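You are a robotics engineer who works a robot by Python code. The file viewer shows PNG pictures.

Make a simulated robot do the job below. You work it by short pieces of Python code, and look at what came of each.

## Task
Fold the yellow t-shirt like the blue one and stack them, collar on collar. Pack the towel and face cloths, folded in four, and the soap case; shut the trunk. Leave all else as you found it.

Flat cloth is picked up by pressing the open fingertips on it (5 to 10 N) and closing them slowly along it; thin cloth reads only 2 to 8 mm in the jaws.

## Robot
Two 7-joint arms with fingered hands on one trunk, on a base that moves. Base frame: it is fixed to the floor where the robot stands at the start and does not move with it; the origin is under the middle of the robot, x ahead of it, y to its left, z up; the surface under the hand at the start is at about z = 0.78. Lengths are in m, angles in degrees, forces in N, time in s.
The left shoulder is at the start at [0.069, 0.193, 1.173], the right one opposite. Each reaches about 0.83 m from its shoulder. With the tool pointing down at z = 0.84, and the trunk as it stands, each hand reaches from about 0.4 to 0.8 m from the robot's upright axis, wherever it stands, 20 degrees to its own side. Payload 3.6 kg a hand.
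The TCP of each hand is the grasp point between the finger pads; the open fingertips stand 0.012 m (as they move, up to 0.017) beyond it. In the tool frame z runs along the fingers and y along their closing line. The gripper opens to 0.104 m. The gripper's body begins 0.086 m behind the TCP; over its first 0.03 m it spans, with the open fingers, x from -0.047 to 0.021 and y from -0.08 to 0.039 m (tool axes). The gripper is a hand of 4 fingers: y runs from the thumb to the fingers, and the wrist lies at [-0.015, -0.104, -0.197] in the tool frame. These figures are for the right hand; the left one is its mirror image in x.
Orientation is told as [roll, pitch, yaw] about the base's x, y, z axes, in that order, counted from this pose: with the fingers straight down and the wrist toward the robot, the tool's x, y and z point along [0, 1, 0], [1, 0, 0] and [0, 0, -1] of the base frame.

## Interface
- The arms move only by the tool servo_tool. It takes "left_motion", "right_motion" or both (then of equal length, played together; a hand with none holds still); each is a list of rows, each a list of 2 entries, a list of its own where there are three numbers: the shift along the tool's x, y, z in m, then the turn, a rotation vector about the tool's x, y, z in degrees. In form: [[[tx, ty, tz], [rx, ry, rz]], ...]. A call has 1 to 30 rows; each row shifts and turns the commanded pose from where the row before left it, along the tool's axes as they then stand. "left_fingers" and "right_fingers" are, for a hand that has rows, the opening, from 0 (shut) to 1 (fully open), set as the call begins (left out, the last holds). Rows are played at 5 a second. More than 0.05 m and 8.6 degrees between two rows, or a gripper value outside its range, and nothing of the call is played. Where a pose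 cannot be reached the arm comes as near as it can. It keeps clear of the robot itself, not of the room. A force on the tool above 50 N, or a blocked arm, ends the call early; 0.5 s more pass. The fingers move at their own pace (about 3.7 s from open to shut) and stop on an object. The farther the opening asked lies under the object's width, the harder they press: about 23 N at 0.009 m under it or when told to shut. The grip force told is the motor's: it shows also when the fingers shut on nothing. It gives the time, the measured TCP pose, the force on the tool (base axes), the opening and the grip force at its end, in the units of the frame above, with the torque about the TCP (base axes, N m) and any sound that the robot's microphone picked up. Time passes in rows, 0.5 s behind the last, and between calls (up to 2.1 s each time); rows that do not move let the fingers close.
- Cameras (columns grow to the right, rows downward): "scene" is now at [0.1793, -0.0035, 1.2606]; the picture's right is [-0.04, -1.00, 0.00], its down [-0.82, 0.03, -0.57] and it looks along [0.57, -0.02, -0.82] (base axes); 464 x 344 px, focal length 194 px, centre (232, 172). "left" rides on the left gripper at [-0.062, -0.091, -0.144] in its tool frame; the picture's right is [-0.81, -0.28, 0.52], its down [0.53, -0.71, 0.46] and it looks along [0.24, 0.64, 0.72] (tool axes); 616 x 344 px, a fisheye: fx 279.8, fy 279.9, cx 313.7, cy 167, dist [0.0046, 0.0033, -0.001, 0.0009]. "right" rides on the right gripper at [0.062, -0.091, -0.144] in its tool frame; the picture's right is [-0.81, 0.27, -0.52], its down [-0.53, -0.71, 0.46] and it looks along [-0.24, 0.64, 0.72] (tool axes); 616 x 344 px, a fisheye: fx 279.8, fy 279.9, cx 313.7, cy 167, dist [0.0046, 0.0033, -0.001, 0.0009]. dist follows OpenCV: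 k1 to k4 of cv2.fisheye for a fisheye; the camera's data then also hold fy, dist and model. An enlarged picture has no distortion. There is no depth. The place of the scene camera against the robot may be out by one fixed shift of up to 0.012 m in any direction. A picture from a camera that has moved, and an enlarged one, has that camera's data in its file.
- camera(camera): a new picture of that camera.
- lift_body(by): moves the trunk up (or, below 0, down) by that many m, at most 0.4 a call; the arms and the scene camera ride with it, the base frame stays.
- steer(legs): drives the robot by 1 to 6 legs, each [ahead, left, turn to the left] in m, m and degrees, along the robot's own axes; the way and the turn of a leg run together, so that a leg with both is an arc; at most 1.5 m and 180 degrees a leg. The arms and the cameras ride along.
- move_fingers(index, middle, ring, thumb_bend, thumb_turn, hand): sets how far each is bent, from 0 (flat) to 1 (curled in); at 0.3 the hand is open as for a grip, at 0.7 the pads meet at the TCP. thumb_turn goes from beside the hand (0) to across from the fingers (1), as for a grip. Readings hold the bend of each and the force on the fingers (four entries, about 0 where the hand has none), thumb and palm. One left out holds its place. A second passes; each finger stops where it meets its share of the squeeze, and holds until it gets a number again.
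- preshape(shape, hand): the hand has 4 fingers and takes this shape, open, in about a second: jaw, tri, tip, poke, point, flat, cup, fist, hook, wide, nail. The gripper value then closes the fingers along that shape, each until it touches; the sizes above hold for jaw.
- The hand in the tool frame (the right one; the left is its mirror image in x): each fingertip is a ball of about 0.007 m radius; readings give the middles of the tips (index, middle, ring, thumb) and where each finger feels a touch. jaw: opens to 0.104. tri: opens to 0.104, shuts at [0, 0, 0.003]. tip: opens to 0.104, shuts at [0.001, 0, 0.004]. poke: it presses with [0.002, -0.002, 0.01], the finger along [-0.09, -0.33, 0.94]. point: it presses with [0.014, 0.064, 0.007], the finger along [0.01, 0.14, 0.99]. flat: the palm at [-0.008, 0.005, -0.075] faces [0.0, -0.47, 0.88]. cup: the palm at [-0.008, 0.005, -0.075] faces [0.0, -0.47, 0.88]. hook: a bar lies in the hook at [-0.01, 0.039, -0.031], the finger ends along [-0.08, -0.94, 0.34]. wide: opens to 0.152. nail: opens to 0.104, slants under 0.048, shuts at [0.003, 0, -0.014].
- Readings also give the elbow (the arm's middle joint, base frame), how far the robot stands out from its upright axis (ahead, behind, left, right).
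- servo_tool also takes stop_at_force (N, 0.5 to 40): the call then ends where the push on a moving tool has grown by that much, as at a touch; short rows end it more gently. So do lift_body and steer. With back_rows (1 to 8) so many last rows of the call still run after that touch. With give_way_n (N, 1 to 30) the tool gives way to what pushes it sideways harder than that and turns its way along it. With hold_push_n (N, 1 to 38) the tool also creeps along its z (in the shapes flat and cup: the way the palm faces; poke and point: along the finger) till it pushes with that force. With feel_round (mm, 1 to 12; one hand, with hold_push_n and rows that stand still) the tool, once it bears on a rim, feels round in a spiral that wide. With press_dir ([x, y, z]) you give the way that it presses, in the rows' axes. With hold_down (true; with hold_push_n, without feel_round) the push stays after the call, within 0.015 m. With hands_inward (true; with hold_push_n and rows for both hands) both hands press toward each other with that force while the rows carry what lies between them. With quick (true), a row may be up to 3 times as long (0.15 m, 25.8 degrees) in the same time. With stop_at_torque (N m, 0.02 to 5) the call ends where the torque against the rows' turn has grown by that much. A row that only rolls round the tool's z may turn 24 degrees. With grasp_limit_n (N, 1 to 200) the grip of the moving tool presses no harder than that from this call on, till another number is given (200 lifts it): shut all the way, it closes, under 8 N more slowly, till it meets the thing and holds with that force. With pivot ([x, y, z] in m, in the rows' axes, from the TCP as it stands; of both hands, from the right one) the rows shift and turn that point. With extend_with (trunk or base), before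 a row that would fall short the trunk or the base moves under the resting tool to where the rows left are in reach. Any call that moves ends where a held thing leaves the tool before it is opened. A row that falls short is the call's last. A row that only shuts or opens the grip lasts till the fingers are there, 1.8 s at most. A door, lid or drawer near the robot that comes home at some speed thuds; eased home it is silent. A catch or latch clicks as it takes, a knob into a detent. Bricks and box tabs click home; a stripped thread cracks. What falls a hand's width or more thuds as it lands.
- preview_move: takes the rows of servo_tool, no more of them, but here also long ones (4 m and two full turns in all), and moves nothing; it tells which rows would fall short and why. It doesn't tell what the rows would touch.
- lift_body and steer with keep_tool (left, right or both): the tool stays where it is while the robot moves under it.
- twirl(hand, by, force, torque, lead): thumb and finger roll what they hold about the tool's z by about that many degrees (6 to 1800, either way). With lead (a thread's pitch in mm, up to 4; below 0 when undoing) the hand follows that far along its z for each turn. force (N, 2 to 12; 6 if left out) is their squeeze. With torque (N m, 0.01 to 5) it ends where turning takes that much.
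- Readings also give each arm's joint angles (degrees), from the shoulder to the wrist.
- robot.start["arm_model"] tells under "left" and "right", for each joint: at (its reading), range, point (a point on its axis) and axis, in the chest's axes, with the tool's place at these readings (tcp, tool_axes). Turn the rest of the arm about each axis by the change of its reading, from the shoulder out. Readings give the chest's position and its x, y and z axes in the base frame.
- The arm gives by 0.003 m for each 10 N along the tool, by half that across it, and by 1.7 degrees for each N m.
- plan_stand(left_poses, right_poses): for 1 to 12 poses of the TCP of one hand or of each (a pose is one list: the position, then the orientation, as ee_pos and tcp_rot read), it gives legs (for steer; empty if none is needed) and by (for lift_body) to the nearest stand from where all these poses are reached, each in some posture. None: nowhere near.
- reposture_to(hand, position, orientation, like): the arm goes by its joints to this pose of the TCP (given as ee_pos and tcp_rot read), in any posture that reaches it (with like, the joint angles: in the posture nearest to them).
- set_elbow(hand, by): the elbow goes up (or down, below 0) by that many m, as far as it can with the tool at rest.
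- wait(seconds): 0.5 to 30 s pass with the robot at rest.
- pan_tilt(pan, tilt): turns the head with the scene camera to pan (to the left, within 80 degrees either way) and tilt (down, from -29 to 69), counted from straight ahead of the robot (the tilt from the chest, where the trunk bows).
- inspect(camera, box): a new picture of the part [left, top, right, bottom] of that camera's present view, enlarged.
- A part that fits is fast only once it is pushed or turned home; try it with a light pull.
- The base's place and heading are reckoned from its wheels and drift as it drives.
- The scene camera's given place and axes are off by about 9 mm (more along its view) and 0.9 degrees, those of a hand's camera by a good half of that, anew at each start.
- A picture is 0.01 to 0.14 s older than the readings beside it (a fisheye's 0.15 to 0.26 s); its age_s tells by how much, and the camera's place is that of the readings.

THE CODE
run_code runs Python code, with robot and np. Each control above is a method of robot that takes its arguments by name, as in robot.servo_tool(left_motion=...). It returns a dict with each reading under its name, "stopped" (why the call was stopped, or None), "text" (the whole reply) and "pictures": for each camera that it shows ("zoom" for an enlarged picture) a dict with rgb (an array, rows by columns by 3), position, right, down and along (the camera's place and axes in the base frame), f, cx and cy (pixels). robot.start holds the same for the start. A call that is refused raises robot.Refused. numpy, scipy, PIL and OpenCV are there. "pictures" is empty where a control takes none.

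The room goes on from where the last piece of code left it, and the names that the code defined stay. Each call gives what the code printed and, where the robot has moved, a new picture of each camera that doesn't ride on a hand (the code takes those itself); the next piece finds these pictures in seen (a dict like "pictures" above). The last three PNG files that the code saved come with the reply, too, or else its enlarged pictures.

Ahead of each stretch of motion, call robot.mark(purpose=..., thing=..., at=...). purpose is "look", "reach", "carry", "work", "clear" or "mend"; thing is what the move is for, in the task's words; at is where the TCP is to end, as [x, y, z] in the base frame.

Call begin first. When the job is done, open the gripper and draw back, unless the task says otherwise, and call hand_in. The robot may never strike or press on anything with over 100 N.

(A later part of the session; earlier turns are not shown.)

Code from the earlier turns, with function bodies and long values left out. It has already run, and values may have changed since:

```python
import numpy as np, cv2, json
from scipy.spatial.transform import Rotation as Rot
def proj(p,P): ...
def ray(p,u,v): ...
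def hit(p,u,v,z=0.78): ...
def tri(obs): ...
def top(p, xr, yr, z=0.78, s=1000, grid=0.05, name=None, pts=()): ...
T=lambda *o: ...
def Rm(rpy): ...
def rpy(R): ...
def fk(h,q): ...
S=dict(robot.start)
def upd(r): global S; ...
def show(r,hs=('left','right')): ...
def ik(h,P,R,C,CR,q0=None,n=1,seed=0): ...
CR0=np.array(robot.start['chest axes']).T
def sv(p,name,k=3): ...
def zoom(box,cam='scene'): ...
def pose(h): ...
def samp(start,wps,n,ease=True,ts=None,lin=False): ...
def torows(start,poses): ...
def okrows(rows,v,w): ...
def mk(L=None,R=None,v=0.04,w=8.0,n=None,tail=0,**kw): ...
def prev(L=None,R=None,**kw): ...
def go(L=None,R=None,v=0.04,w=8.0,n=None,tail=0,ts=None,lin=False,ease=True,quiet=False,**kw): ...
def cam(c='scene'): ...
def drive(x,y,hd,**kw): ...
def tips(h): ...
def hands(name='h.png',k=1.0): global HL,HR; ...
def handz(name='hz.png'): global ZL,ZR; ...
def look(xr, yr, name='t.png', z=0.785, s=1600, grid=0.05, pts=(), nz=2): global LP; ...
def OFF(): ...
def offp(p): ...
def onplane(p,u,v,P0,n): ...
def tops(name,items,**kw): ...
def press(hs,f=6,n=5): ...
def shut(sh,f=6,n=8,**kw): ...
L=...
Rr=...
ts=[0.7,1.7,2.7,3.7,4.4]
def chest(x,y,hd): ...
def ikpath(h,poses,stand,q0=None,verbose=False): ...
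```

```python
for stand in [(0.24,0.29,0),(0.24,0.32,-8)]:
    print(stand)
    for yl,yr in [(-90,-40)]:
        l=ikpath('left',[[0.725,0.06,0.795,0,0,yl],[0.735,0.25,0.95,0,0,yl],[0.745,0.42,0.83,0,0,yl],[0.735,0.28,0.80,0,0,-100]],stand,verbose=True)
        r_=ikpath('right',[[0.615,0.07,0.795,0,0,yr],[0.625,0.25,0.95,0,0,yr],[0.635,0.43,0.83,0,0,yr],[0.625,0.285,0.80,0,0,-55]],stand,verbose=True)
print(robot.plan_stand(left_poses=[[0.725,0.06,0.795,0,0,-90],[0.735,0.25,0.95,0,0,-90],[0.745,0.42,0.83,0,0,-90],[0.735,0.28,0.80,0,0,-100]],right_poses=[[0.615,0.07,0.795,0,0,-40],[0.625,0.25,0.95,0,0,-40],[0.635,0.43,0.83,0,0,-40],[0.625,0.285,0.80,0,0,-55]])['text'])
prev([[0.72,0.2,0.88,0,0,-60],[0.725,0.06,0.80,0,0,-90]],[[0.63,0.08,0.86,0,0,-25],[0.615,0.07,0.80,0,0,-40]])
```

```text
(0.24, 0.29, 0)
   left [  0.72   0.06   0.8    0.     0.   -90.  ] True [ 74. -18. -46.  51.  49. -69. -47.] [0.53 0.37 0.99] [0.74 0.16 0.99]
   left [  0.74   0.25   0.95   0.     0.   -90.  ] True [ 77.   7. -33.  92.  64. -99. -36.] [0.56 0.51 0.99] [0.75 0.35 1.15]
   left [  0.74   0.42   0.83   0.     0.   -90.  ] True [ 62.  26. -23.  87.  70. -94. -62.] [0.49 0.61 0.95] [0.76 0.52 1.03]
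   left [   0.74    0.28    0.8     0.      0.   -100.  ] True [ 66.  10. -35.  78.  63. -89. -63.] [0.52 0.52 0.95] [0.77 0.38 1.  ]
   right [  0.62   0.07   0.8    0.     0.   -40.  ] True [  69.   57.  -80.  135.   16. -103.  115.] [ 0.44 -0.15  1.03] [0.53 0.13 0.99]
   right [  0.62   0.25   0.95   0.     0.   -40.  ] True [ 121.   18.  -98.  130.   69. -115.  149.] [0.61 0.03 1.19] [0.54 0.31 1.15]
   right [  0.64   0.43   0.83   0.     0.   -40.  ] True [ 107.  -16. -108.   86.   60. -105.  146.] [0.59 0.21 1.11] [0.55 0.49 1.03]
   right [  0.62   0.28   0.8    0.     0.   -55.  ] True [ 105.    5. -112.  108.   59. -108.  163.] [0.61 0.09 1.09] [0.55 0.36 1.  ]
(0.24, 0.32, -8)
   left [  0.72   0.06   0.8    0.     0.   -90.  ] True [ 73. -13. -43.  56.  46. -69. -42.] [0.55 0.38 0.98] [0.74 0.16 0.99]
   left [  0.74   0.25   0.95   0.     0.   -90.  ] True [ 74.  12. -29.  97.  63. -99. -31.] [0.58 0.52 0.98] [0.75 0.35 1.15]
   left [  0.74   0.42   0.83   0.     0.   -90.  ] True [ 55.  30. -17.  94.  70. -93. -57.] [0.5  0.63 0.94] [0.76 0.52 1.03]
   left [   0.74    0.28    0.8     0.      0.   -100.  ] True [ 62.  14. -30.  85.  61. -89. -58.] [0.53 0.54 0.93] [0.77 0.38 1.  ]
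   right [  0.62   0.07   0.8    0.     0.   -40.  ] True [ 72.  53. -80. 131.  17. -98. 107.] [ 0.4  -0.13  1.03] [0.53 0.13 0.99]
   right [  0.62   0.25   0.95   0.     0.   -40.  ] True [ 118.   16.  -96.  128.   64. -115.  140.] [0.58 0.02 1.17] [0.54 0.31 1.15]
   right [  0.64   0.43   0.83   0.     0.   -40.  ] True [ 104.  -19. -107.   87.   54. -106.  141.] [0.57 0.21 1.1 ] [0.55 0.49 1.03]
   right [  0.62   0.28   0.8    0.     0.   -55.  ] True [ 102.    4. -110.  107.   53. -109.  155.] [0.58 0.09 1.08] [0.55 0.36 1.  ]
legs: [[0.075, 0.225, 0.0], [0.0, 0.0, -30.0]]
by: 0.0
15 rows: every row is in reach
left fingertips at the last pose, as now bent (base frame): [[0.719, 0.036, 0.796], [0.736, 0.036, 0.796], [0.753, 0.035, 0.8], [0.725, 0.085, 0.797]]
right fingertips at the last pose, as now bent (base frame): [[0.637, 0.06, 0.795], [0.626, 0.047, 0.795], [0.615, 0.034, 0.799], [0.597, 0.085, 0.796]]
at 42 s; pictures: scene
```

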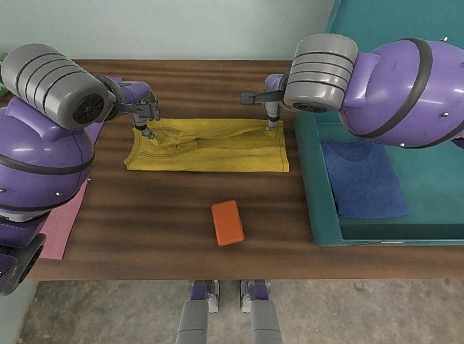

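```python
L=[[0.72,0.22,0.885,0,0,-55],[0.727,0.09,0.86,0,0,-90],[0.727,0.076,0.83,0,0,-92.5]]
Rr=[[0.63,0.095,0.885,0,0,50],[0.609,0.09,0.86,0,0,85],[0.608,0.09,0.83,0,0,87.5]]
ts=[1,2,2.5]
prev(L,Rr,v=0.035,ts=ts)
st=tuple(S['robot x, y, heading'])
print(ikpath('left',[L[-1],[0.735,0.24,0.92,-12,0,-92.5],[0.742,0.40,0.84,-25,0,-92.5]],st,verbose=True))
print(ikpath('right',[Rr[0],Rr[-1],[0.616,0.25,0.92,-15,0,87.5],[0.623,0.40,0.84,-30,0,87.5]],st,verbose=True))
print(Rm([-25,0,-92.5]))
```

```text
19 rows: every row is in reach
left fingertips at the last pose, as now bent (base frame): [[0.72, 0.052, 0.826], [0.737, 0.051, 0.826], [0.754, 0.05, 0.83], [0.729, 0.101, 0.827]]
right fingertips at the last pose, as now bent (base frame): [[0.603, 0.113, 0.825], [0.62, 0.113, 0.825], [0.637, 0.112, 0.829], [0.607, 0.067, 0.826]]
   left [  0.73   0.08   0.83   0.     0.   -92.5 ] True [ 72.  -2. -39.  71.  54. -82. -48.] [0.53 0.36 0.97] [0.75 0.18 1.03]
   left [  0.74   0.24   0.92 -12.     0.   -92.5 ] True [  78.   14.  -27.   76.   73. -106.  -46.] [0.55 0.45 1.  ] [0.8  0.34 1.11]
   left [  0.74   0.4    0.84 -25.     0.   -92.5 ] True [  83.   22.  -27.   42.   74. -111.  -73.] [0.55 0.49 1.03] [0.84 0.5  1.01]
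+++
   right [ 0.63  0.1   0.88  0.    0.   50.  ] True [ 89.  59. -77. 129.  60. -55.  20.] [ 0.43 -0.25  1.09] [0.57 0.01 1.08]
   right [ 0.61  0.09  0.83  0.    0.   87.5 ] True [ 82.  56. -75. 115.  89. -55. -40.] [ 0.43 -0.23  1.06] [ 0.62 -0.02  1.03]
   right [  0.62   0.25   0.92 -15.     0.    87.5 ] True [ 90.  30. -73. 125.  59. -67.  -6.] [ 0.53 -0.13  1.05] [0.57 0.15 1.11]
   right [  0.62   0.4    0.84 -30.     0.    87.5 ] True [ 81.   4. -86. 105.  23. -65.   1.] [0.53 0.01 0.99] [0.53 0.3  1.02]
++++
[[ 0.9054 -0.0436 -0.4222]
 [-0.0395 -0.999   0.0184]
 [-0.4226  0.     -0.9063]]
at 42 s; pictures: scene
```

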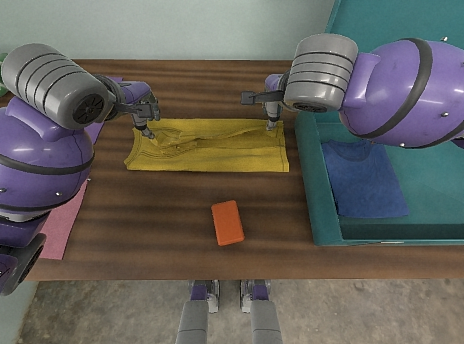

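```python
print(ikpath('left',[L[-1],[0.735,0.24,0.92,0,-12,-92.5],[0.742,0.40,0.84,0,-25,-92.5]],st,verbose=True))
print(ikpath('right',[Rr[0],Rr[-1],[0.616,0.25,0.92,0,15,87.5],[0.623,0.40,0.84,0,28,87.5]],st,verbose=True))
robot.mark(purpose="reach", thing="yellow t-shirt, hem corners", at=[0.727,0.076,0.83])
r=go(L,Rr,v=0.035,ts=ts)
hands()
sv(zoom([220,70,360,190]),'z.png',2)
tops('t2.png',[(HL,(0.55,0.8),(-0.02,0.25),dict(pts=tips('left'))),(HR,(0.55,0.8),(-0.02,0.25),dict(pts=tips('right')))],s=2200,grid=0.02,z=0.79)
```

```text
left [  0.73   0.08   0.83   0.     0.   -92.5 ] True [ 72.  -2. -39.  71.  54. -82. -48.] [0.53 0.36 0.97] [0.75 0.18 1.03]
   left [  0.74   0.24   0.92   0.   -12.   -92.5 ] True [ 68.  18. -20.  89.  76. -96. -53.] [0.51 0.47 0.96] [0.76 0.38 1.09]
   left [  0.74   0.4    0.84   0.   -25.   -92.5 ] True [  62.   28.   -5.   63.   89. -101.  -87.] [0.48 0.53 0.96] [0.76 0.58 0.97]
+++
   right [ 0.63  0.1   0.88  0.    0.   50.  ] True [ 89.  59. -77. 129.  60. -55.  20.] [ 0.43 -0.25  1.09] [0.57 0.01 1.08]
   right [ 0.61  0.09  0.83  0.    0.   87.5 ] True [ 82.  56. -75. 115.  89. -55. -40.] [ 0.43 -0.23  1.06] [ 0.62 -0.02  1.03]
   right [ 0.62  0.25  0.92  0.   15.   87.5 ] True [103.  20. -80. 108.  80. -77.  -4.] [ 0.57 -0.08  1.1 ] [0.63 0.2  1.14]
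   right [ 0.62  0.4   0.84  0.   28.   87.5 ] True [100. -17. -90.  64.  74. -78.  -8.] [0.56 0.12 1.09] [0.64 0.4  1.06]
++++
t 45.7 stopped None base [0.2179, 0.2088, -2.5] chest [0.2685, 0.2094, 1.1826] [-0.407, 0.129]
  left [0.7273, 0.0756, 0.8299] [-0.3, 0.1, -92.4] F [-0.1, -0.2, 0.2] w 0.0336 g 0.0 [0.0, 0.0, 0.0, 0.1, 0.0, 0.0] q [76.3, 1.4, -47.4, 69.9, 61.6, -77.5, -44.9] el [0.541, 0.377, 0.981]
  right [0.6089, 0.0899, 0.8291] [-0.2, -0.2, 87.5] F [-0.1, 0.1, 0.0] w 0.0304 g 0.0 [0.0, 0.0, 0.0, 0.0, 0.0, 0.1] q [90.6, 56.9, -85.2, 114.9, 92.6, -49.3, -41.5] el [0.441, -0.237, 1.086]
  >> left joints allow a turn about the tool's z of: [40.0, -70.0]
  >> right joints allow a turn about the tool's z of: [120.0, -80.0]
at 46 s; pictures: scene, h.png, z.png, t2.png
```

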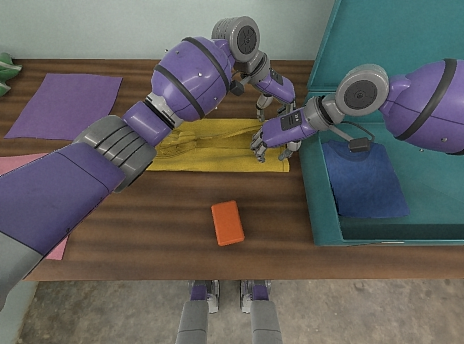

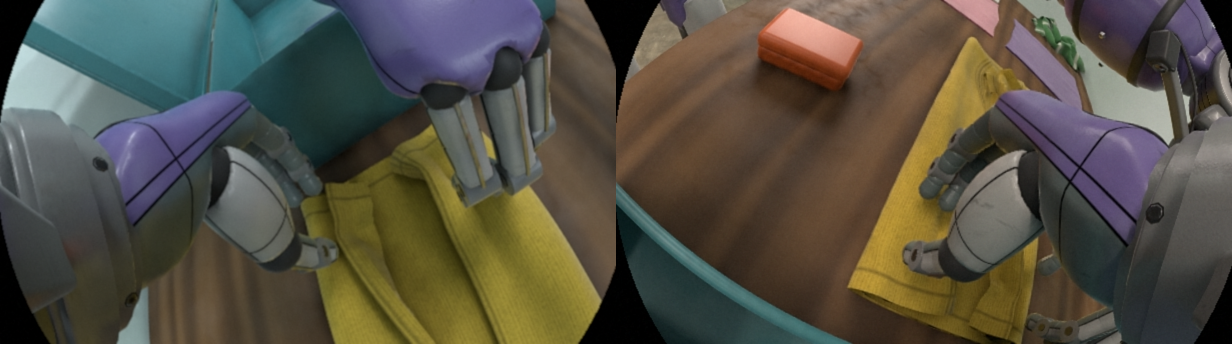

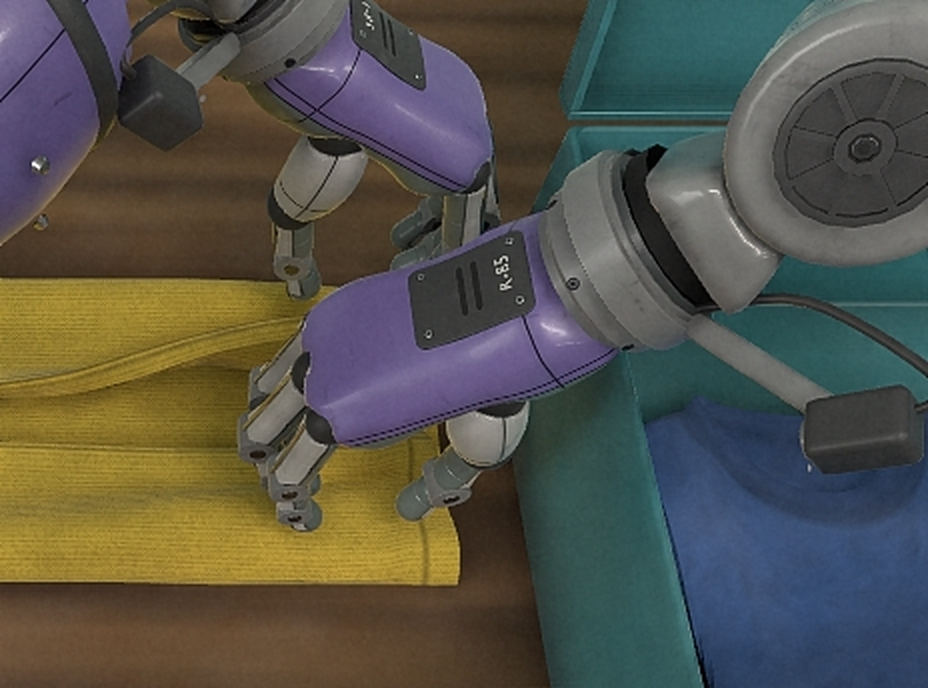

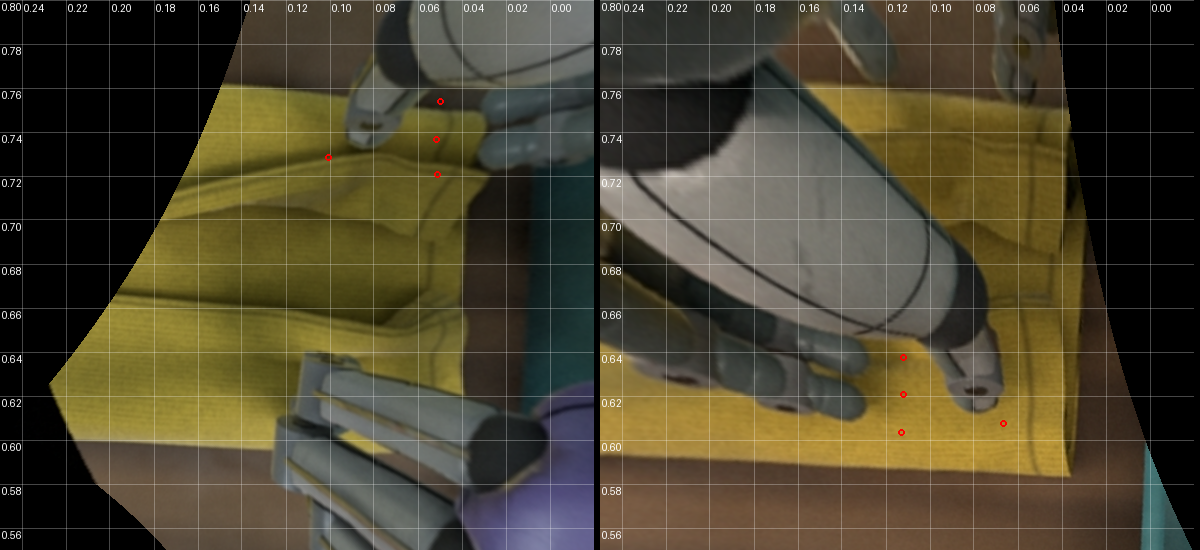

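```python
robot.mark(purpose="reach", thing="yellow t-shirt, hem corners", at=[0.727,0.078,0.798])
r=go([[0.726,0.078,0.806,0,0,-92.5]],[[0.607,0.088,0.804,0,0,87.5]],n=5,left_fingers=0.42,right_fingers=0.39,stop_at_force=6)
r=press(['left','right'],f=7,n=6)
print(r['left_fingertips'],r['right_fingertips'])
robot.mark(purpose="work", thing="yellow t-shirt, pinch hem", at=[0.727,0.094,0.798])
r=shut(dict(left=-0.016,right=0.018),f=7,n=10)
handz()
sv(zoom([220,70,360,190]),'z.png',2)
```

```text
t 47.3 stopped None base [0.2179, 0.2088, -2.5] chest [0.2684, 0.2093, 1.1826] [-0.407, 0.129]
  left [0.7268, 0.0782, 0.8062] [0.3, 0.0, -92.4] F [-0.1, 0.2, 0.3] w 0.0427 g 0.1 [0.0, 0.0, 0.0, 0.1, 0.0, 0.0] q [74.4, 1.7, -47.9, 68.4, 60.8, -74.8, -47.4] el [0.535, 0.378, 0.973]
  right [0.6064, 0.0875, 0.8038] [0.3, 0.3, 87.4] F [-0.2, 0.2, 0.3] w 0.0381 g 0.0 [0.0, 0.0, 0.1, 0.0, 0.0, 0.0] q [87.9, 55.9, -86.1, 112.5, 91.3, -47.8, -43.2] el [0.441, -0.233, 1.076]
  >> left joints allow a turn about the tool's z of: [40.0, -70.0]
  >> right joints allow a turn about the tool's z of: [120.0, -90.0]
t 49.0 stopped None base [0.2179, 0.2088, -2.5] chest [0.2679, 0.2095, 1.1826] [-0.407, 0.129]
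  left [0.7262, 0.0778, 0.7964] [0.3, -0.4, -92.4] F [-0.3, 0.1, 5.0] w 0.0434 g 0.1 [0.0, 0.0, 0.1, 0.0, 0.0, 0.0] q [73.7, 1.5, -47.9, 67.2, 60.8, -73.5, -48.7] el [0.532, 0.377, 0.97]
  right [0.607, 0.0882, 0.795] [0.0, 0.0, 87.4] F [-0.3, -0.1, 5.3] w 0.0423 g 0.0 [0.0, 0.1, 0.1, 0.0, 0.1, 0.0] q [86.7, 55.4, -86.2, 111.4, 91.0, -46.7, -44.4] el [0.44, -0.232, 1.072]
  >> left joints allow a turn about the tool's z of: [40.0, -70.0]
  >> right joints allow a turn about the tool's z of: [120.0, -90.0]
[[-0.0052, 0.0293, 0.0044], [0.0102, 0.0293, 0.0035], [0.0274, 0.0306, 0.0], [0.0008, -0.0305, 0.0026]] [[0.0068, 0.0262, 0.0022], [-0.0114, 0.0269, 0.0033], [-0.0285, 0.028, 0.0003], [-0.0002, -0.0282, 0.0029]]
t 51.5 stopped None base [0.2179, 0.2088, -2.5] chest [0.2677, 0.2093, 1.1827] [-0.407, 0.129]
  left [0.7274, 0.093, 0.7966] [0.4, -0.3, -92.4] F [0.7, -0.3, 6.9] w 0.0 g 22.9 [0.1, 0.0, 0.1, 0.0, 0.0, 0.0] q [73.0, 3.6, -47.3, 69.3, 61.5, -74.4, -49.1] el [0.53, 0.389, 0.967]
  right [0.6078, 0.1065, 0.7952] [-0.1, 0.2, 87.5] F [-0.3, -0.9, 8.0] w 0.0 g 23.5 [0.1, 0.0, 0.0, 0.0, 0.0, 0.0] q [86.9, 52.7, -86.4, 111.6, 88.0, -46.8, -40.3] el [0.451, -0.222, 1.066]
  >> left joints allow a turn about the tool's z of: [40.0, -70.0]
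  >> right joints allow a turn about the tool's z of: [120.0, -80.0]
[[[-0.0081, 0.011, 0.0036], [0.0118, 0.0066, 0.0049], [0.0279, 0.0025, 0.0003], [-0.0008, -0.0079, 0.0036]], [[0.0026, 0.0031, 0.0035], [-0.0109, 0.003, 0.0034], [-0.028, -0.0002, 0.0011], [-0.0009, -0.0132, 0.0028]]]
at 52 s; pictures: scene, hz.png, z.png
```

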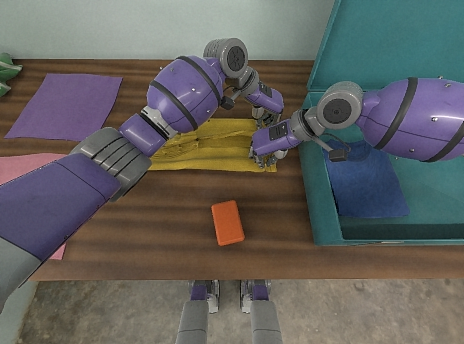

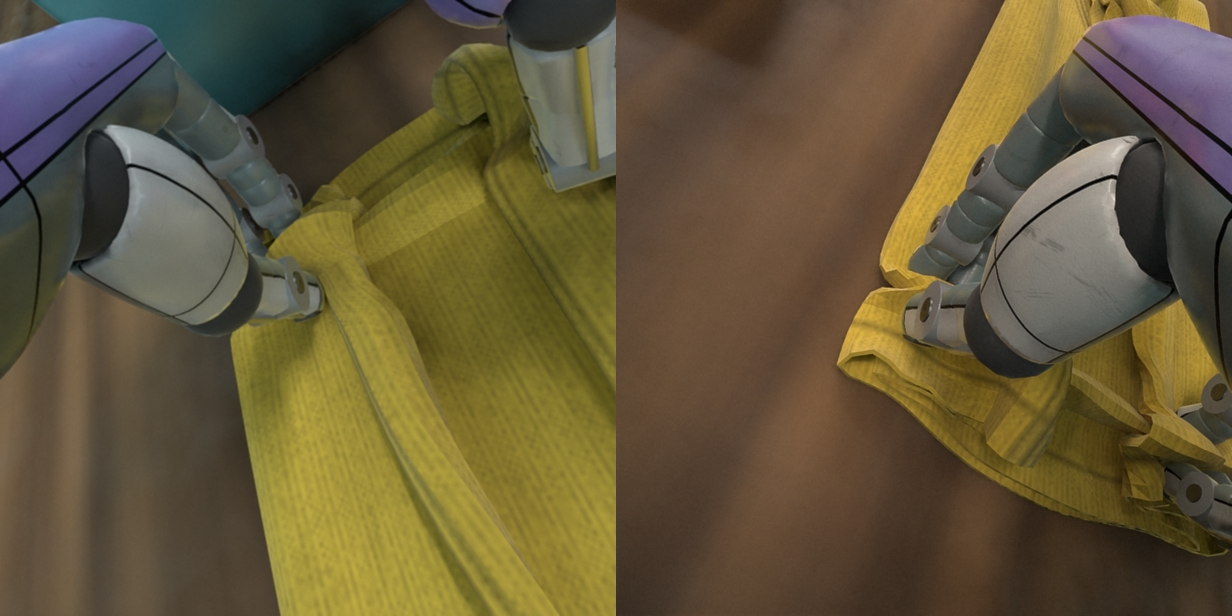

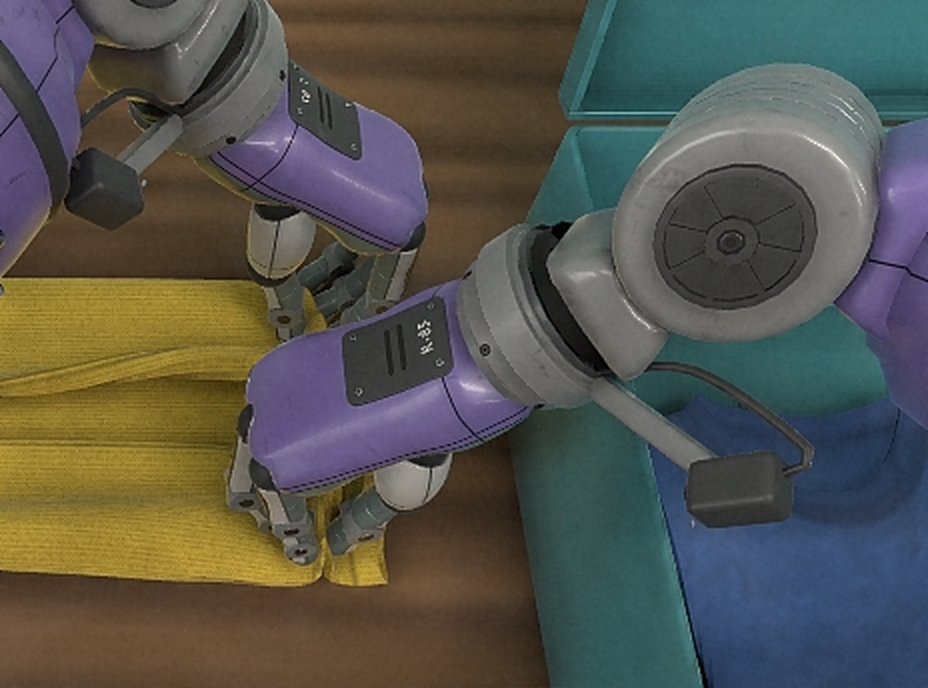

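```python
L=[[0.728,0.105,0.835,0,0,-92.5],[0.731,0.16,0.895,0,-4,-92.5],[0.735,0.24,0.922,0,-10,-92.5]]
Rr=[[0.609,0.118,0.835,0,0,87.5],[0.612,0.17,0.895,0,5,87.5],[0.616,0.246,0.922,0,12,87.5]]
robot.mark(purpose="work", thing="yellow t-shirt, fold in half", at=[0.735,0.24,0.922])
r=go(L,Rr,v=0.022,ts=[0.7,1.7,2.7])
hands()
sv(zoom([100,40,320,200]),'z.png',2)
```

```text
t 55.1 stopped None base [0.2179, 0.2088, -2.5] chest [0.2682, 0.2095, 1.1838] [-0.407, 0.129]
  left [0.7357, 0.2415, 0.919] [-0.4, -9.8, -92.7] F [-0.2, -0.1, -0.2] w 0.0 g 23.0 [0.1, 0.0, 0.1, 0.0, 0.1, 0.0] q [72.3, 23.5, -29.7, 88.3, 81.4, -89.6, -50.7] el [0.522, 0.503, 0.985]
  right [0.6157, 0.2454, 0.9188] [0.1, 12.1, 87.5] F [-0.2, -0.1, -0.1] w 0.0 g 22.7 [0.1, 0.1, 0.0, 0.0, 0.0, 0.0] q [106.8, 24.3, -85.6, 110.4, 82.9, -68.5, -4.9] el [0.564, -0.098, 1.121]
  >> left joints allow a turn about the tool's z of: [130.0, -70.0]
  >> right joints allow a turn about the tool's z of: [130.0, -80.0]
at 56 s; pictures: scene, h.png, z.png
```

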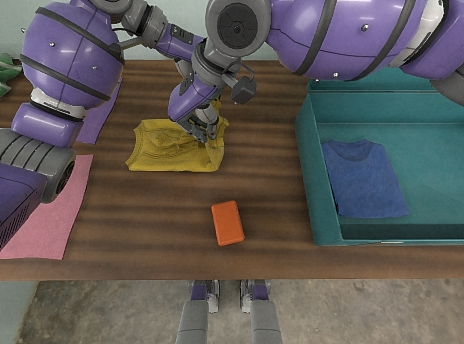

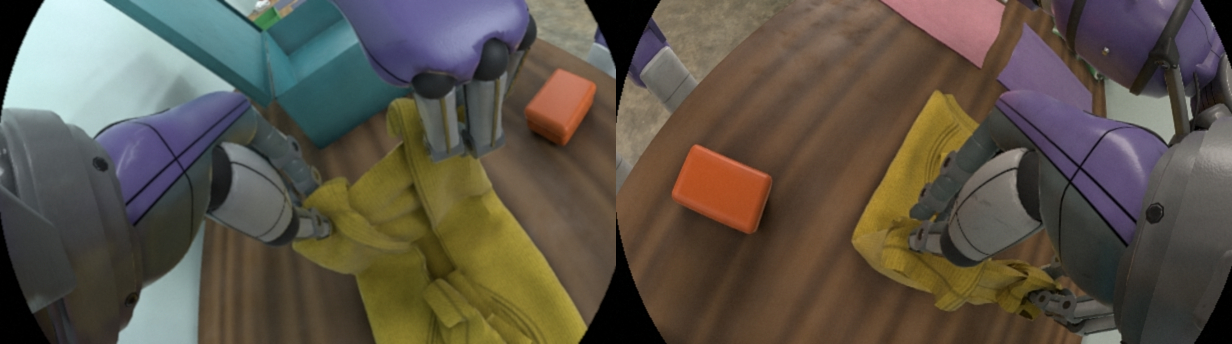

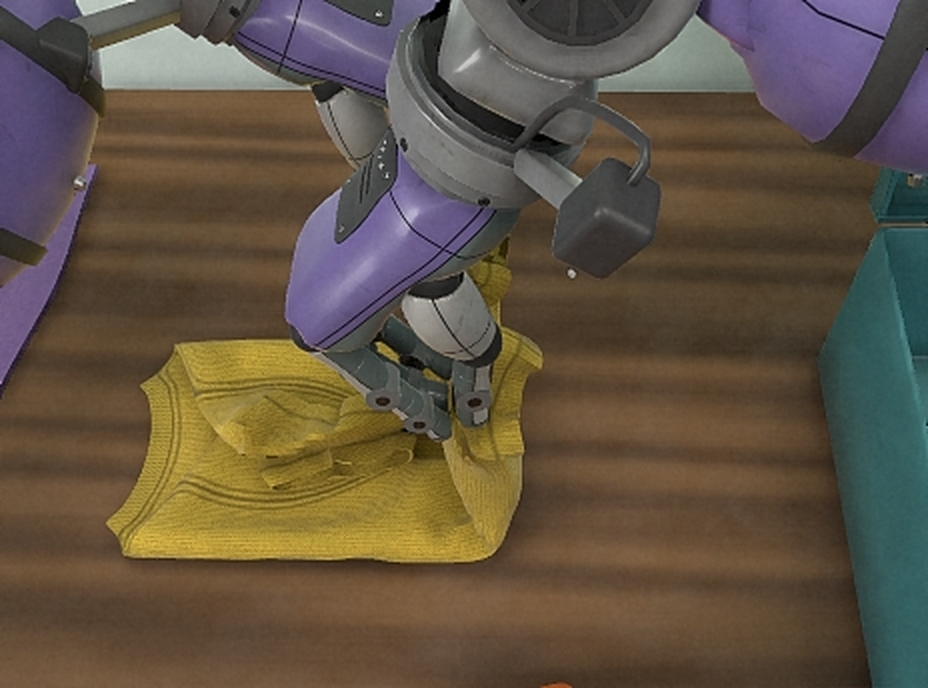

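```python
L=[[0.739,0.315,0.905,0,-16,-92.5],[0.742,0.375,0.865,0,-22,-92.5],[0.743,0.40,0.832,0,-25,-92.5]]
Rr=[[0.620,0.32,0.905,0,20,87.5],[0.623,0.38,0.865,0,26,87.5],[0.624,0.405,0.83,0,28,87.5]]
prev(L,Rr,v=0.022,ts=[1,2,2.7])
r=go(L,Rr,v=0.022,ts=[1,2,2.7])
hands()
_=look((0.5,0.9),(0.15,0.6),z=0.795)
```

```text
12 rows: every row is in reach
left fingertips at the last pose, as now bent (base frame): [[0.734, 0.388, 0.833], [0.753, 0.391, 0.83], [0.771, 0.397, 0.832], [0.742, 0.405, 0.825]]
right fingertips at the last pose, as now bent (base frame): [[0.617, 0.405, 0.826], [0.635, 0.405, 0.825], [0.651, 0.404, 0.829], [0.623, 0.392, 0.833]]
t 60.9 stopped None base [0.2179, 0.2088, -2.5] chest [0.2683, 0.2095, 1.1834] [-0.407, 0.129]
  left [0.743, 0.3999, 0.8324] [0.3, -25.0, -92.5] F [0.0, -0.4, -0.3] w 0.0 g 22.9 [0.0, 0.0, 0.0, 0.0, 0.0, 0.1] q [62.5, 33.0, -15.4, 62.5, 97.9, -94.3, -88.4] el [0.476, 0.557, 0.972]
  right [0.6237, 0.4055, 0.8302] [-0.1, 27.8, 87.6] F [0.3, -0.1, 0.1] w 0.0 g 22.8 [0.1, 0.0, 0.0, 0.0, 0.0, 0.0] q [100.9, -18.2, -93.5, 62.4, 76.3, -75.2, -8.6] el [0.557, 0.129, 1.09]
  >> left joints allow a turn about the tool's z of: [90.0, -70.0]
  >> right joints allow a turn about the tool's z of: [50.0, -10.0]
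at 61 s; pictures: scene, h.png, t.png
```

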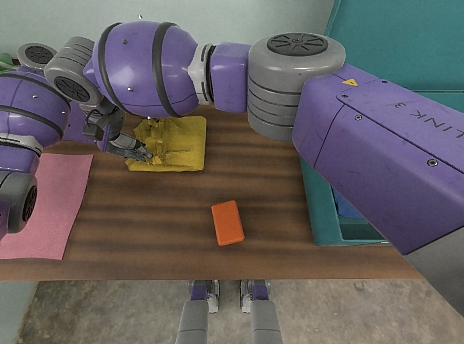

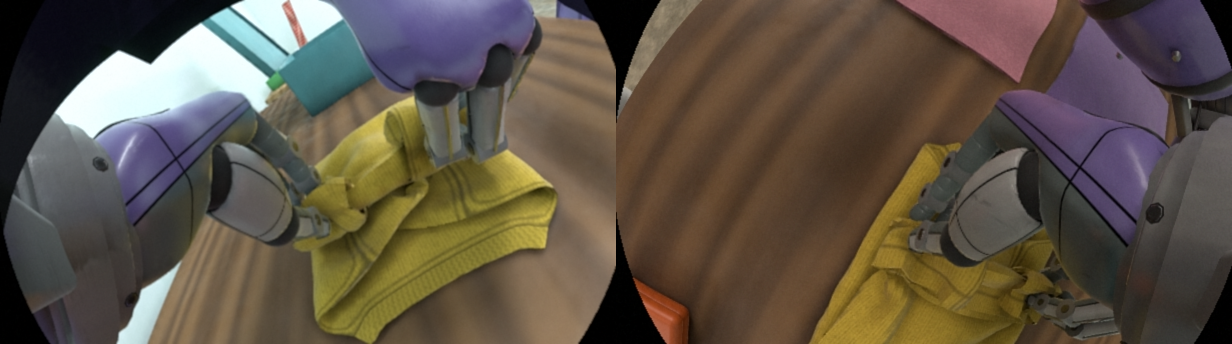

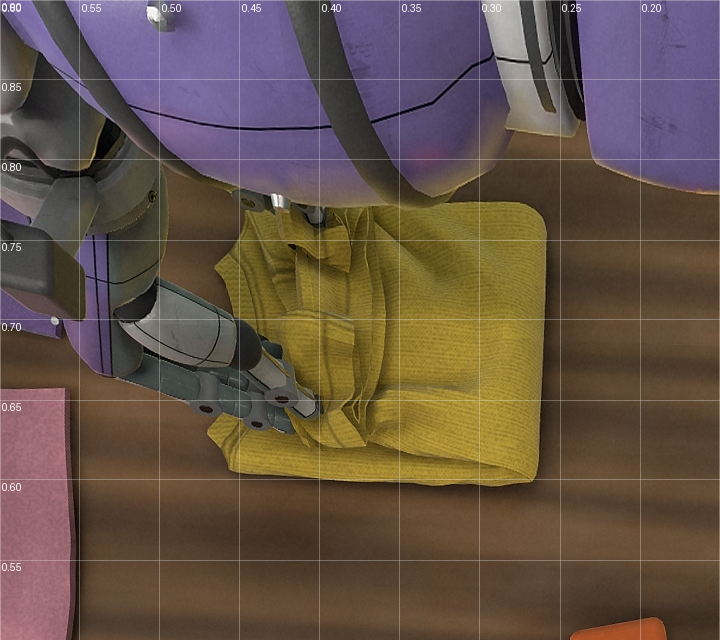

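```python
r=go([[0.745,0.409,0.826,0,-25,-92.5]],[[0.617,0.413,0.822,0,28,87.5]],n=3,quiet=True)
robot.mark(purpose="clear", thing="yellow t-shirt", at=[0.74,0.30,0.88])
r=go([[0.745,0.418,0.834,0,-25,-92.5]],[[0.617,0.422,0.83,0,28,87.5]],n=6,left_fingers=0.42,right_fingers=0.42,quiet=True)
r=go([[0.745,0.42,0.865,0,-20,-92.5],[0.74,0.36,0.89,0,-8,-92.5],[0.735,0.285,0.88,0,0,-92.5]],[[0.617,0.42,0.862,0,20,87.5],[0.618,0.35,0.89,0,8,87.5],[0.62,0.27,0.88,0,0,87.5]],v=0.03)
hands()
_=look((0.5,0.9),(0.15,0.6),z=0.795)
```

```text
t 66.1 stopped None base [0.2179, 0.2088, -2.5] chest [0.2681, 0.2095, 1.1841] [-0.407, 0.129]
  left [0.7342, 0.2848, 0.8805] [0.0, 0.0, -92.8] F [0.1, -0.1, 0.3] w 0.0444 g 0.1 [0.0, 0.0, 0.0, 0.1, 0.1, 0.0] q [70.8, 26.7, -31.8, 88.7, 75.6, -92.3, -53.0] el [0.513, 0.518, 0.984]
  right [0.6197, 0.27, 0.8801] [0.2, 0.0, 87.5] F [-0.2, 0.2, 0.0] w 0.0434 g 0.0 [0.1, 0.0, 0.1, 0.0, 0.0, 0.1] q [94.7, 26.8, -81.7, 109.2, 77.2, -57.9, -11.6] el [0.542, -0.111, 1.065]
  >> left joints allow a turn about the tool's z of: [130.0, -80.0]
  >> right joints allow a turn about the tool's z of: [140.0, -100.0]
at 66 s; pictures: scene, h.png, t.png
```

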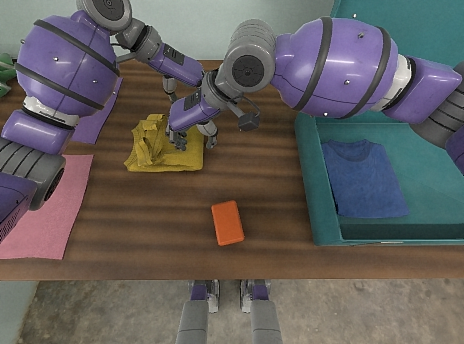

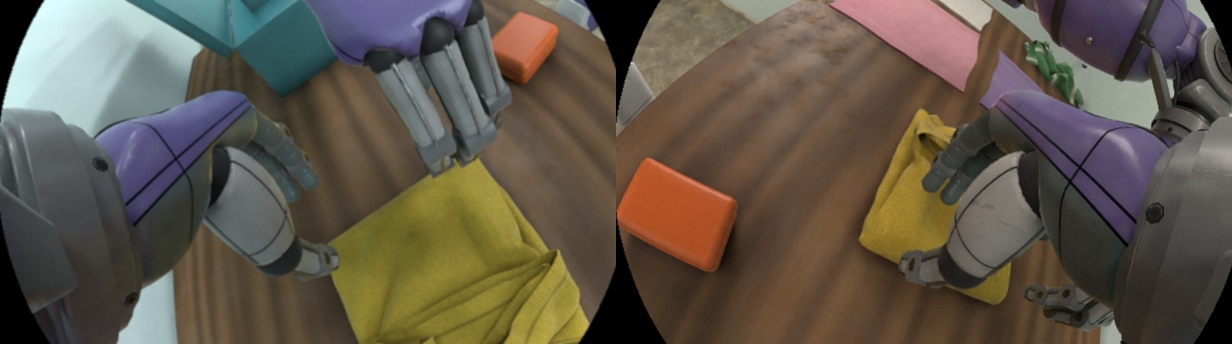

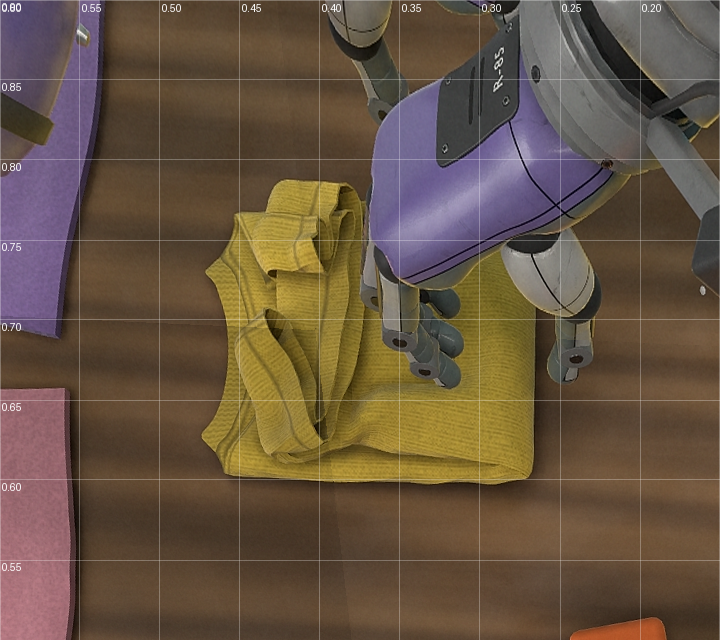

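```python
def pair(M,phi,th,sep=0.118,yl=-92.5,yr=87.5,thl=None,thr=None):
    u=np.array([np.cos(np.radians(phi-2.5)),np.sin(np.radians(phi-2.5)),0]); M=np.array(M,float)
    return list(M+u*sep/2)+[0,-th if thl is None else thl,yl+phi], list(M-u*sep/2)+[0,th if thr is None else thr,yr+phi]
path=[pair([0.68,0.285,0.80],0,0),pair([0.68,0.31,0.92],0,0),pair([0.68,0.32,1.03],5,0),pair([0.68,0.28,1.10],45,20),pair([0.68,0.2,1.15],90,45)]
print(ikpath('left',[p[0] for p in path],st,verbose=True)); print(ikpath('right',[p[1] for p in path],st,verbose=True))
st2=(0.09,-0.12,-2.5)
path2=[pair([0.55,-0.135,1.15],90,45),pair([0.66,-0.135,1.13],90,45),pair([0.67,-0.135,1.03],90,35),pair([0.58,-0.135,0.93],90,25,thl=-15),pair([0.47,-0.135,0.84],90,20,thl=0)]
print(ikpath('left',[p[0] for p in path2],st2,verbose=True)); print(ikpath('right',[p[1] for p in path2],st2,q0=[100,30,-80,100,30,-90,-100],verbose=True))
tops('t2.png',[(HL,(0.55,0.82),(0.2,0.45),dict(pts=tips('left'))),(HR,(0.55,0.82),(0.2,0.45),dict(pts=tips('right')))],s=2200,grid=0.02,z=0.793)
```

```text
left [  0.74   0.28   0.8    0.     0.   -92.5 ] True [ 66.  25. -34.  80.  72. -84. -62.] [0.5  0.51 0.96] [0.76 0.39 1.  ]
   left [  0.74   0.31   0.92   0.     0.   -92.5 ] True [ 75.  30. -30.  89.  80. -96. -52.] [0.52 0.53 1.  ] [0.76 0.41 1.12]
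   left [  0.74   0.32   1.03   0.     0.   -87.5 ] True [  86.   31.  -26.   92.   85. -105.  -39.] [0.55 0.54 1.05] [0.75 0.43 1.23]
   left [  0.72   0.32   1.1    0.   -20.   -47.5 ] True [ 72.  30.  -6. 122.  66. -95.   1.] [0.51 0.54 1.  ] [0.62 0.45 1.25]
   left [  0.68   0.26   1.15   0.   -45.    -2.5 ] False [ -44.  145.   88.  144. -150.  109.  -79.] [0.56 0.54 1.26] [0.49 0.26 1.23]
++++-
   right [ 0.62  0.29  0.8   0.    0.   87.5 ] True [ 88.  22. -86. 100.  71. -51. -16.] [ 0.53 -0.09  1.03] [0.63 0.18 1.  ]
   right [ 0.62  0.31  0.92  0.    0.   87.5 ] True [ 99.  19. -80. 106.  78. -62.  -6.] [ 0.57 -0.07  1.08] [0.63 0.21 1.12]
   right [ 0.62  0.32  1.03  0.    0.   92.5 ] True [110.  15. -71. 103.  92. -71.  -9.] [ 0.58 -0.06  1.14] [0.64 0.21 1.23]
   right [  0.64   0.24   1.1    0.    20.   132.5 ] True [ 122.    9.  -67.   89.  108. -103.  -50.] [ 0.59 -0.02  1.21] [0.67 0.23 1.32]
   right [  0.68   0.14   1.15   0.    45.   177.5 ] True [ 128.   23.  -66.  105.   99. -114.  -96.] [ 0.56 -0.1   1.24] [0.61 0.16 1.36]
+++++
   left [  0.55  -0.08   1.15   0.   -45.    -2.5 ] False [ -42.  147.   86.  144. -149.  109.  -77.] [0.43 0.2  1.27] [ 0.35 -0.07  1.23]
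   left [  0.66  -0.08   1.13   0.   -45.    -2.5 ] True [ 69.  11. -31. 130. -12. -89.  31.] [0.39 0.1  0.96] [ 0.45 -0.05  1.2 ]
   left [  0.67  -0.08   1.03   0.   -35.    -2.5 ] True [ 60.  13. -32. 124. -11. -84.  34.] [0.36 0.12 0.93] [ 0.47 -0.05  1.13]
   left [  0.58  -0.08   0.93   0.   -15.    -2.5 ] True [ 50.  13. -34. 131.  -7. -99.  34.] [0.31 0.12 0.9 ] [ 0.43 -0.05  1.09]
   left [ 0.47 -0.08  0.84  0.    0.   -2.5 ] True [  34.   16.  -39.  137.   -8. -104.   39.] [0.23 0.13 0.87] [ 0.37 -0.06  1.04]
-++++
   right [  0.55  -0.19   1.15   0.    45.   177.5 ] True [ 126.   24.  -64.  106.   99. -115.  -96.] [ 0.44 -0.43  1.23] [ 0.48 -0.18  1.36]
   right [  0.66  -0.19   1.13   0.    45.   177.5 ] True [ 126.   18.  -71.   81.   88. -109. -117.] [ 0.45 -0.4   1.23] [ 0.59 -0.18  1.34]
   right [  0.67  -0.19   1.03   0.    35.   177.5 ] True [ 118.   16.  -75.   74.   87. -106. -123.] [ 0.45 -0.39  1.18] [ 0.64 -0.18  1.25]
   right [  0.58  -0.19   0.93   0.    25.   177.5 ] True [ 106.   23.  -78.   92.   91. -102. -111.] [ 0.44 -0.42  1.12] [ 0.59 -0.18  1.15]
   right [  0.47  -0.19   0.84   0.    20.   177.5 ] True [  94.   29.  -83.  110.   86.  -95. -100.] [ 0.41 -0.45  1.06] [ 0.5  -0.18  1.06]
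+++++
at 66 s; pictures: t2.png
```

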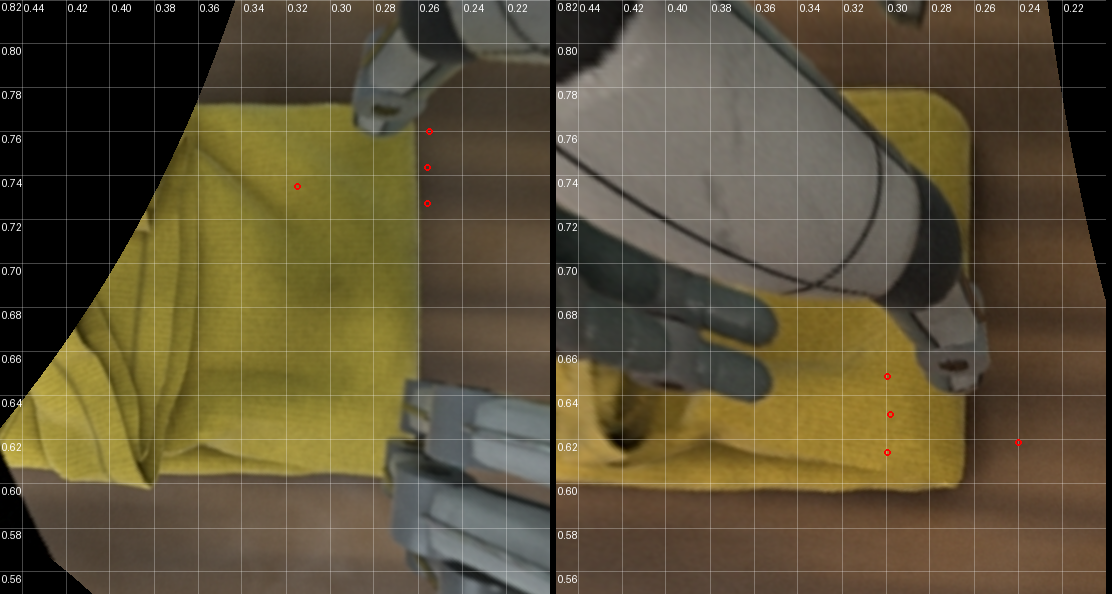

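```python
robot.mark(purpose="reach", thing="yellow t-shirt, crease", at=[0.742,0.272,0.797])
r=go([[0.741,0.273,0.835,0,6,-92.5],[0.741,0.272,0.803,0,6,-92.5]],[[0.622,0.274,0.835,0,-6,87.5],[0.622,0.275,0.803,0,-6,87.5]],v=0.018)
r=press(['left','right'],f=7,n=6)
handz('hz0.png')
robot.mark(purpose="work", thing="yellow t-shirt, pinch crease", at=[0.742,0.289,0.797])
r=shut(dict(left=-0.016,right=0.018),f=7,n=10)
handz()
sv(zoom([110,90,240,190]),'z.png',2)
```

```text
t 67.7 stopped None base [0.2179, 0.2088, -2.5] chest [0.2681, 0.2093, 1.1841] [-0.407, 0.129]
  left [0.7412, 0.2717, 0.8033] [-0.1, 5.5, -92.5] F [-0.1, 0.3, 0.3] w 0.0444 g 0.1 [0.1, 0.0, 0.1, 0.0, 0.1, 0.0] q [68.8, 22.7, -38.0, 80.3, 67.4, -85.9, -57.4] el [0.51, 0.496, 0.968]
  right [0.6224, 0.2756, 0.8028] [-0.1, -6.0, 87.5] F [0.0, 0.1, 0.6] w 0.0434 g 0.0 [0.0, 0.0, 0.1, 0.0, 0.0, 0.0] q [84.1, 27.5, -83.4, 102.2, 74.4, -46.3, -22.7] el [0.516, -0.113, 1.018]
  >> left joints allow a turn about the tool's z of: [120.0, -70.0]
  >> right joints allow a turn about the tool's z of: [120.0, -90.0]
t 69.5 stopped None base [0.2179, 0.2088, -2.5] chest [0.2675, 0.2092, 1.1842] [-0.407, 0.129]
  left [0.7411, 0.2732, 0.7953] [0.1, 5.9, -92.4] F [-0.1, -0.2, 6.2] w 0.0441 g 0.1 [0.2, 0.0, 0.0, 0.0, 0.0, 0.0] q [68.4, 22.6, -38.3, 79.5, 66.8, -85.1, -58.2] el [0.508, 0.495, 0.966]
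  right [0.6233, 0.2762, 0.796] [-0.3, -6.3, 87.5] F [-0.4, -0.6, 5.9] w 0.0441 g 0.0 [0.0, 0.0, 0.0, 0.1, 0.1, 0.1] q [83.3, 27.3, -83.5, 101.1, 74.4, -45.4, -24.0] el [0.514, -0.112, 1.014]
  >> left joints allow a turn about the tool's z of: [90.0, -70.0]
  >> right joints allow a turn about the tool's z of: [130.0, -90.0]
t 72.2 stopped None base [0.2179, 0.2088, -2.5] chest [0.2673, 0.2092, 1.1841] [-0.407, 0.129]
  left [0.7413, 0.2881, 0.7977] [0.1, 5.7, -92.5] F [-0.5, -1.5, 6.8] w 0.0 g 22.6 [0.0, 0.0, 0.0, 0.0, 0.0, 0.0] q [68.0, 24.3, -37.3, 80.0, 68.1, -85.7, -59.5] el [0.506, 0.504, 0.968]
  right [0.6243, 0.2956, 0.799] [-0.4, -6.3, 87.6] F [1.6, 1.6, 7.8] w 0.0021 g 23.3 [0.0, 0.0, 0.0, 0.0, 0.0, 0.0] q [83.6, 24.1, -83.5, 99.6, 72.9, -46.0, -22.0] el [0.521, -0.095, 1.012]
  >> left joints allow a turn about the tool's z of: [110.0, -70.0]
  >> right joints allow a turn about the tool's z of: [130.0, -90.0]
[[[-0.0046, 0.0034, 0.0035], [0.0102, 0.0053, 0.0051], [0.028, -0.0007, 0.0013], [0.0007, -0.0121, 0.0026]], [[0.0064, 0.0048, 0.0048], [-0.0107, 0.0052, 0.003], [-0.0295, 0.0025, 0.0015], [-0.0006, -0.0152, 0.0029]]]
at 72 s; pictures: scene, hz0.png, hz.png, z.png
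```

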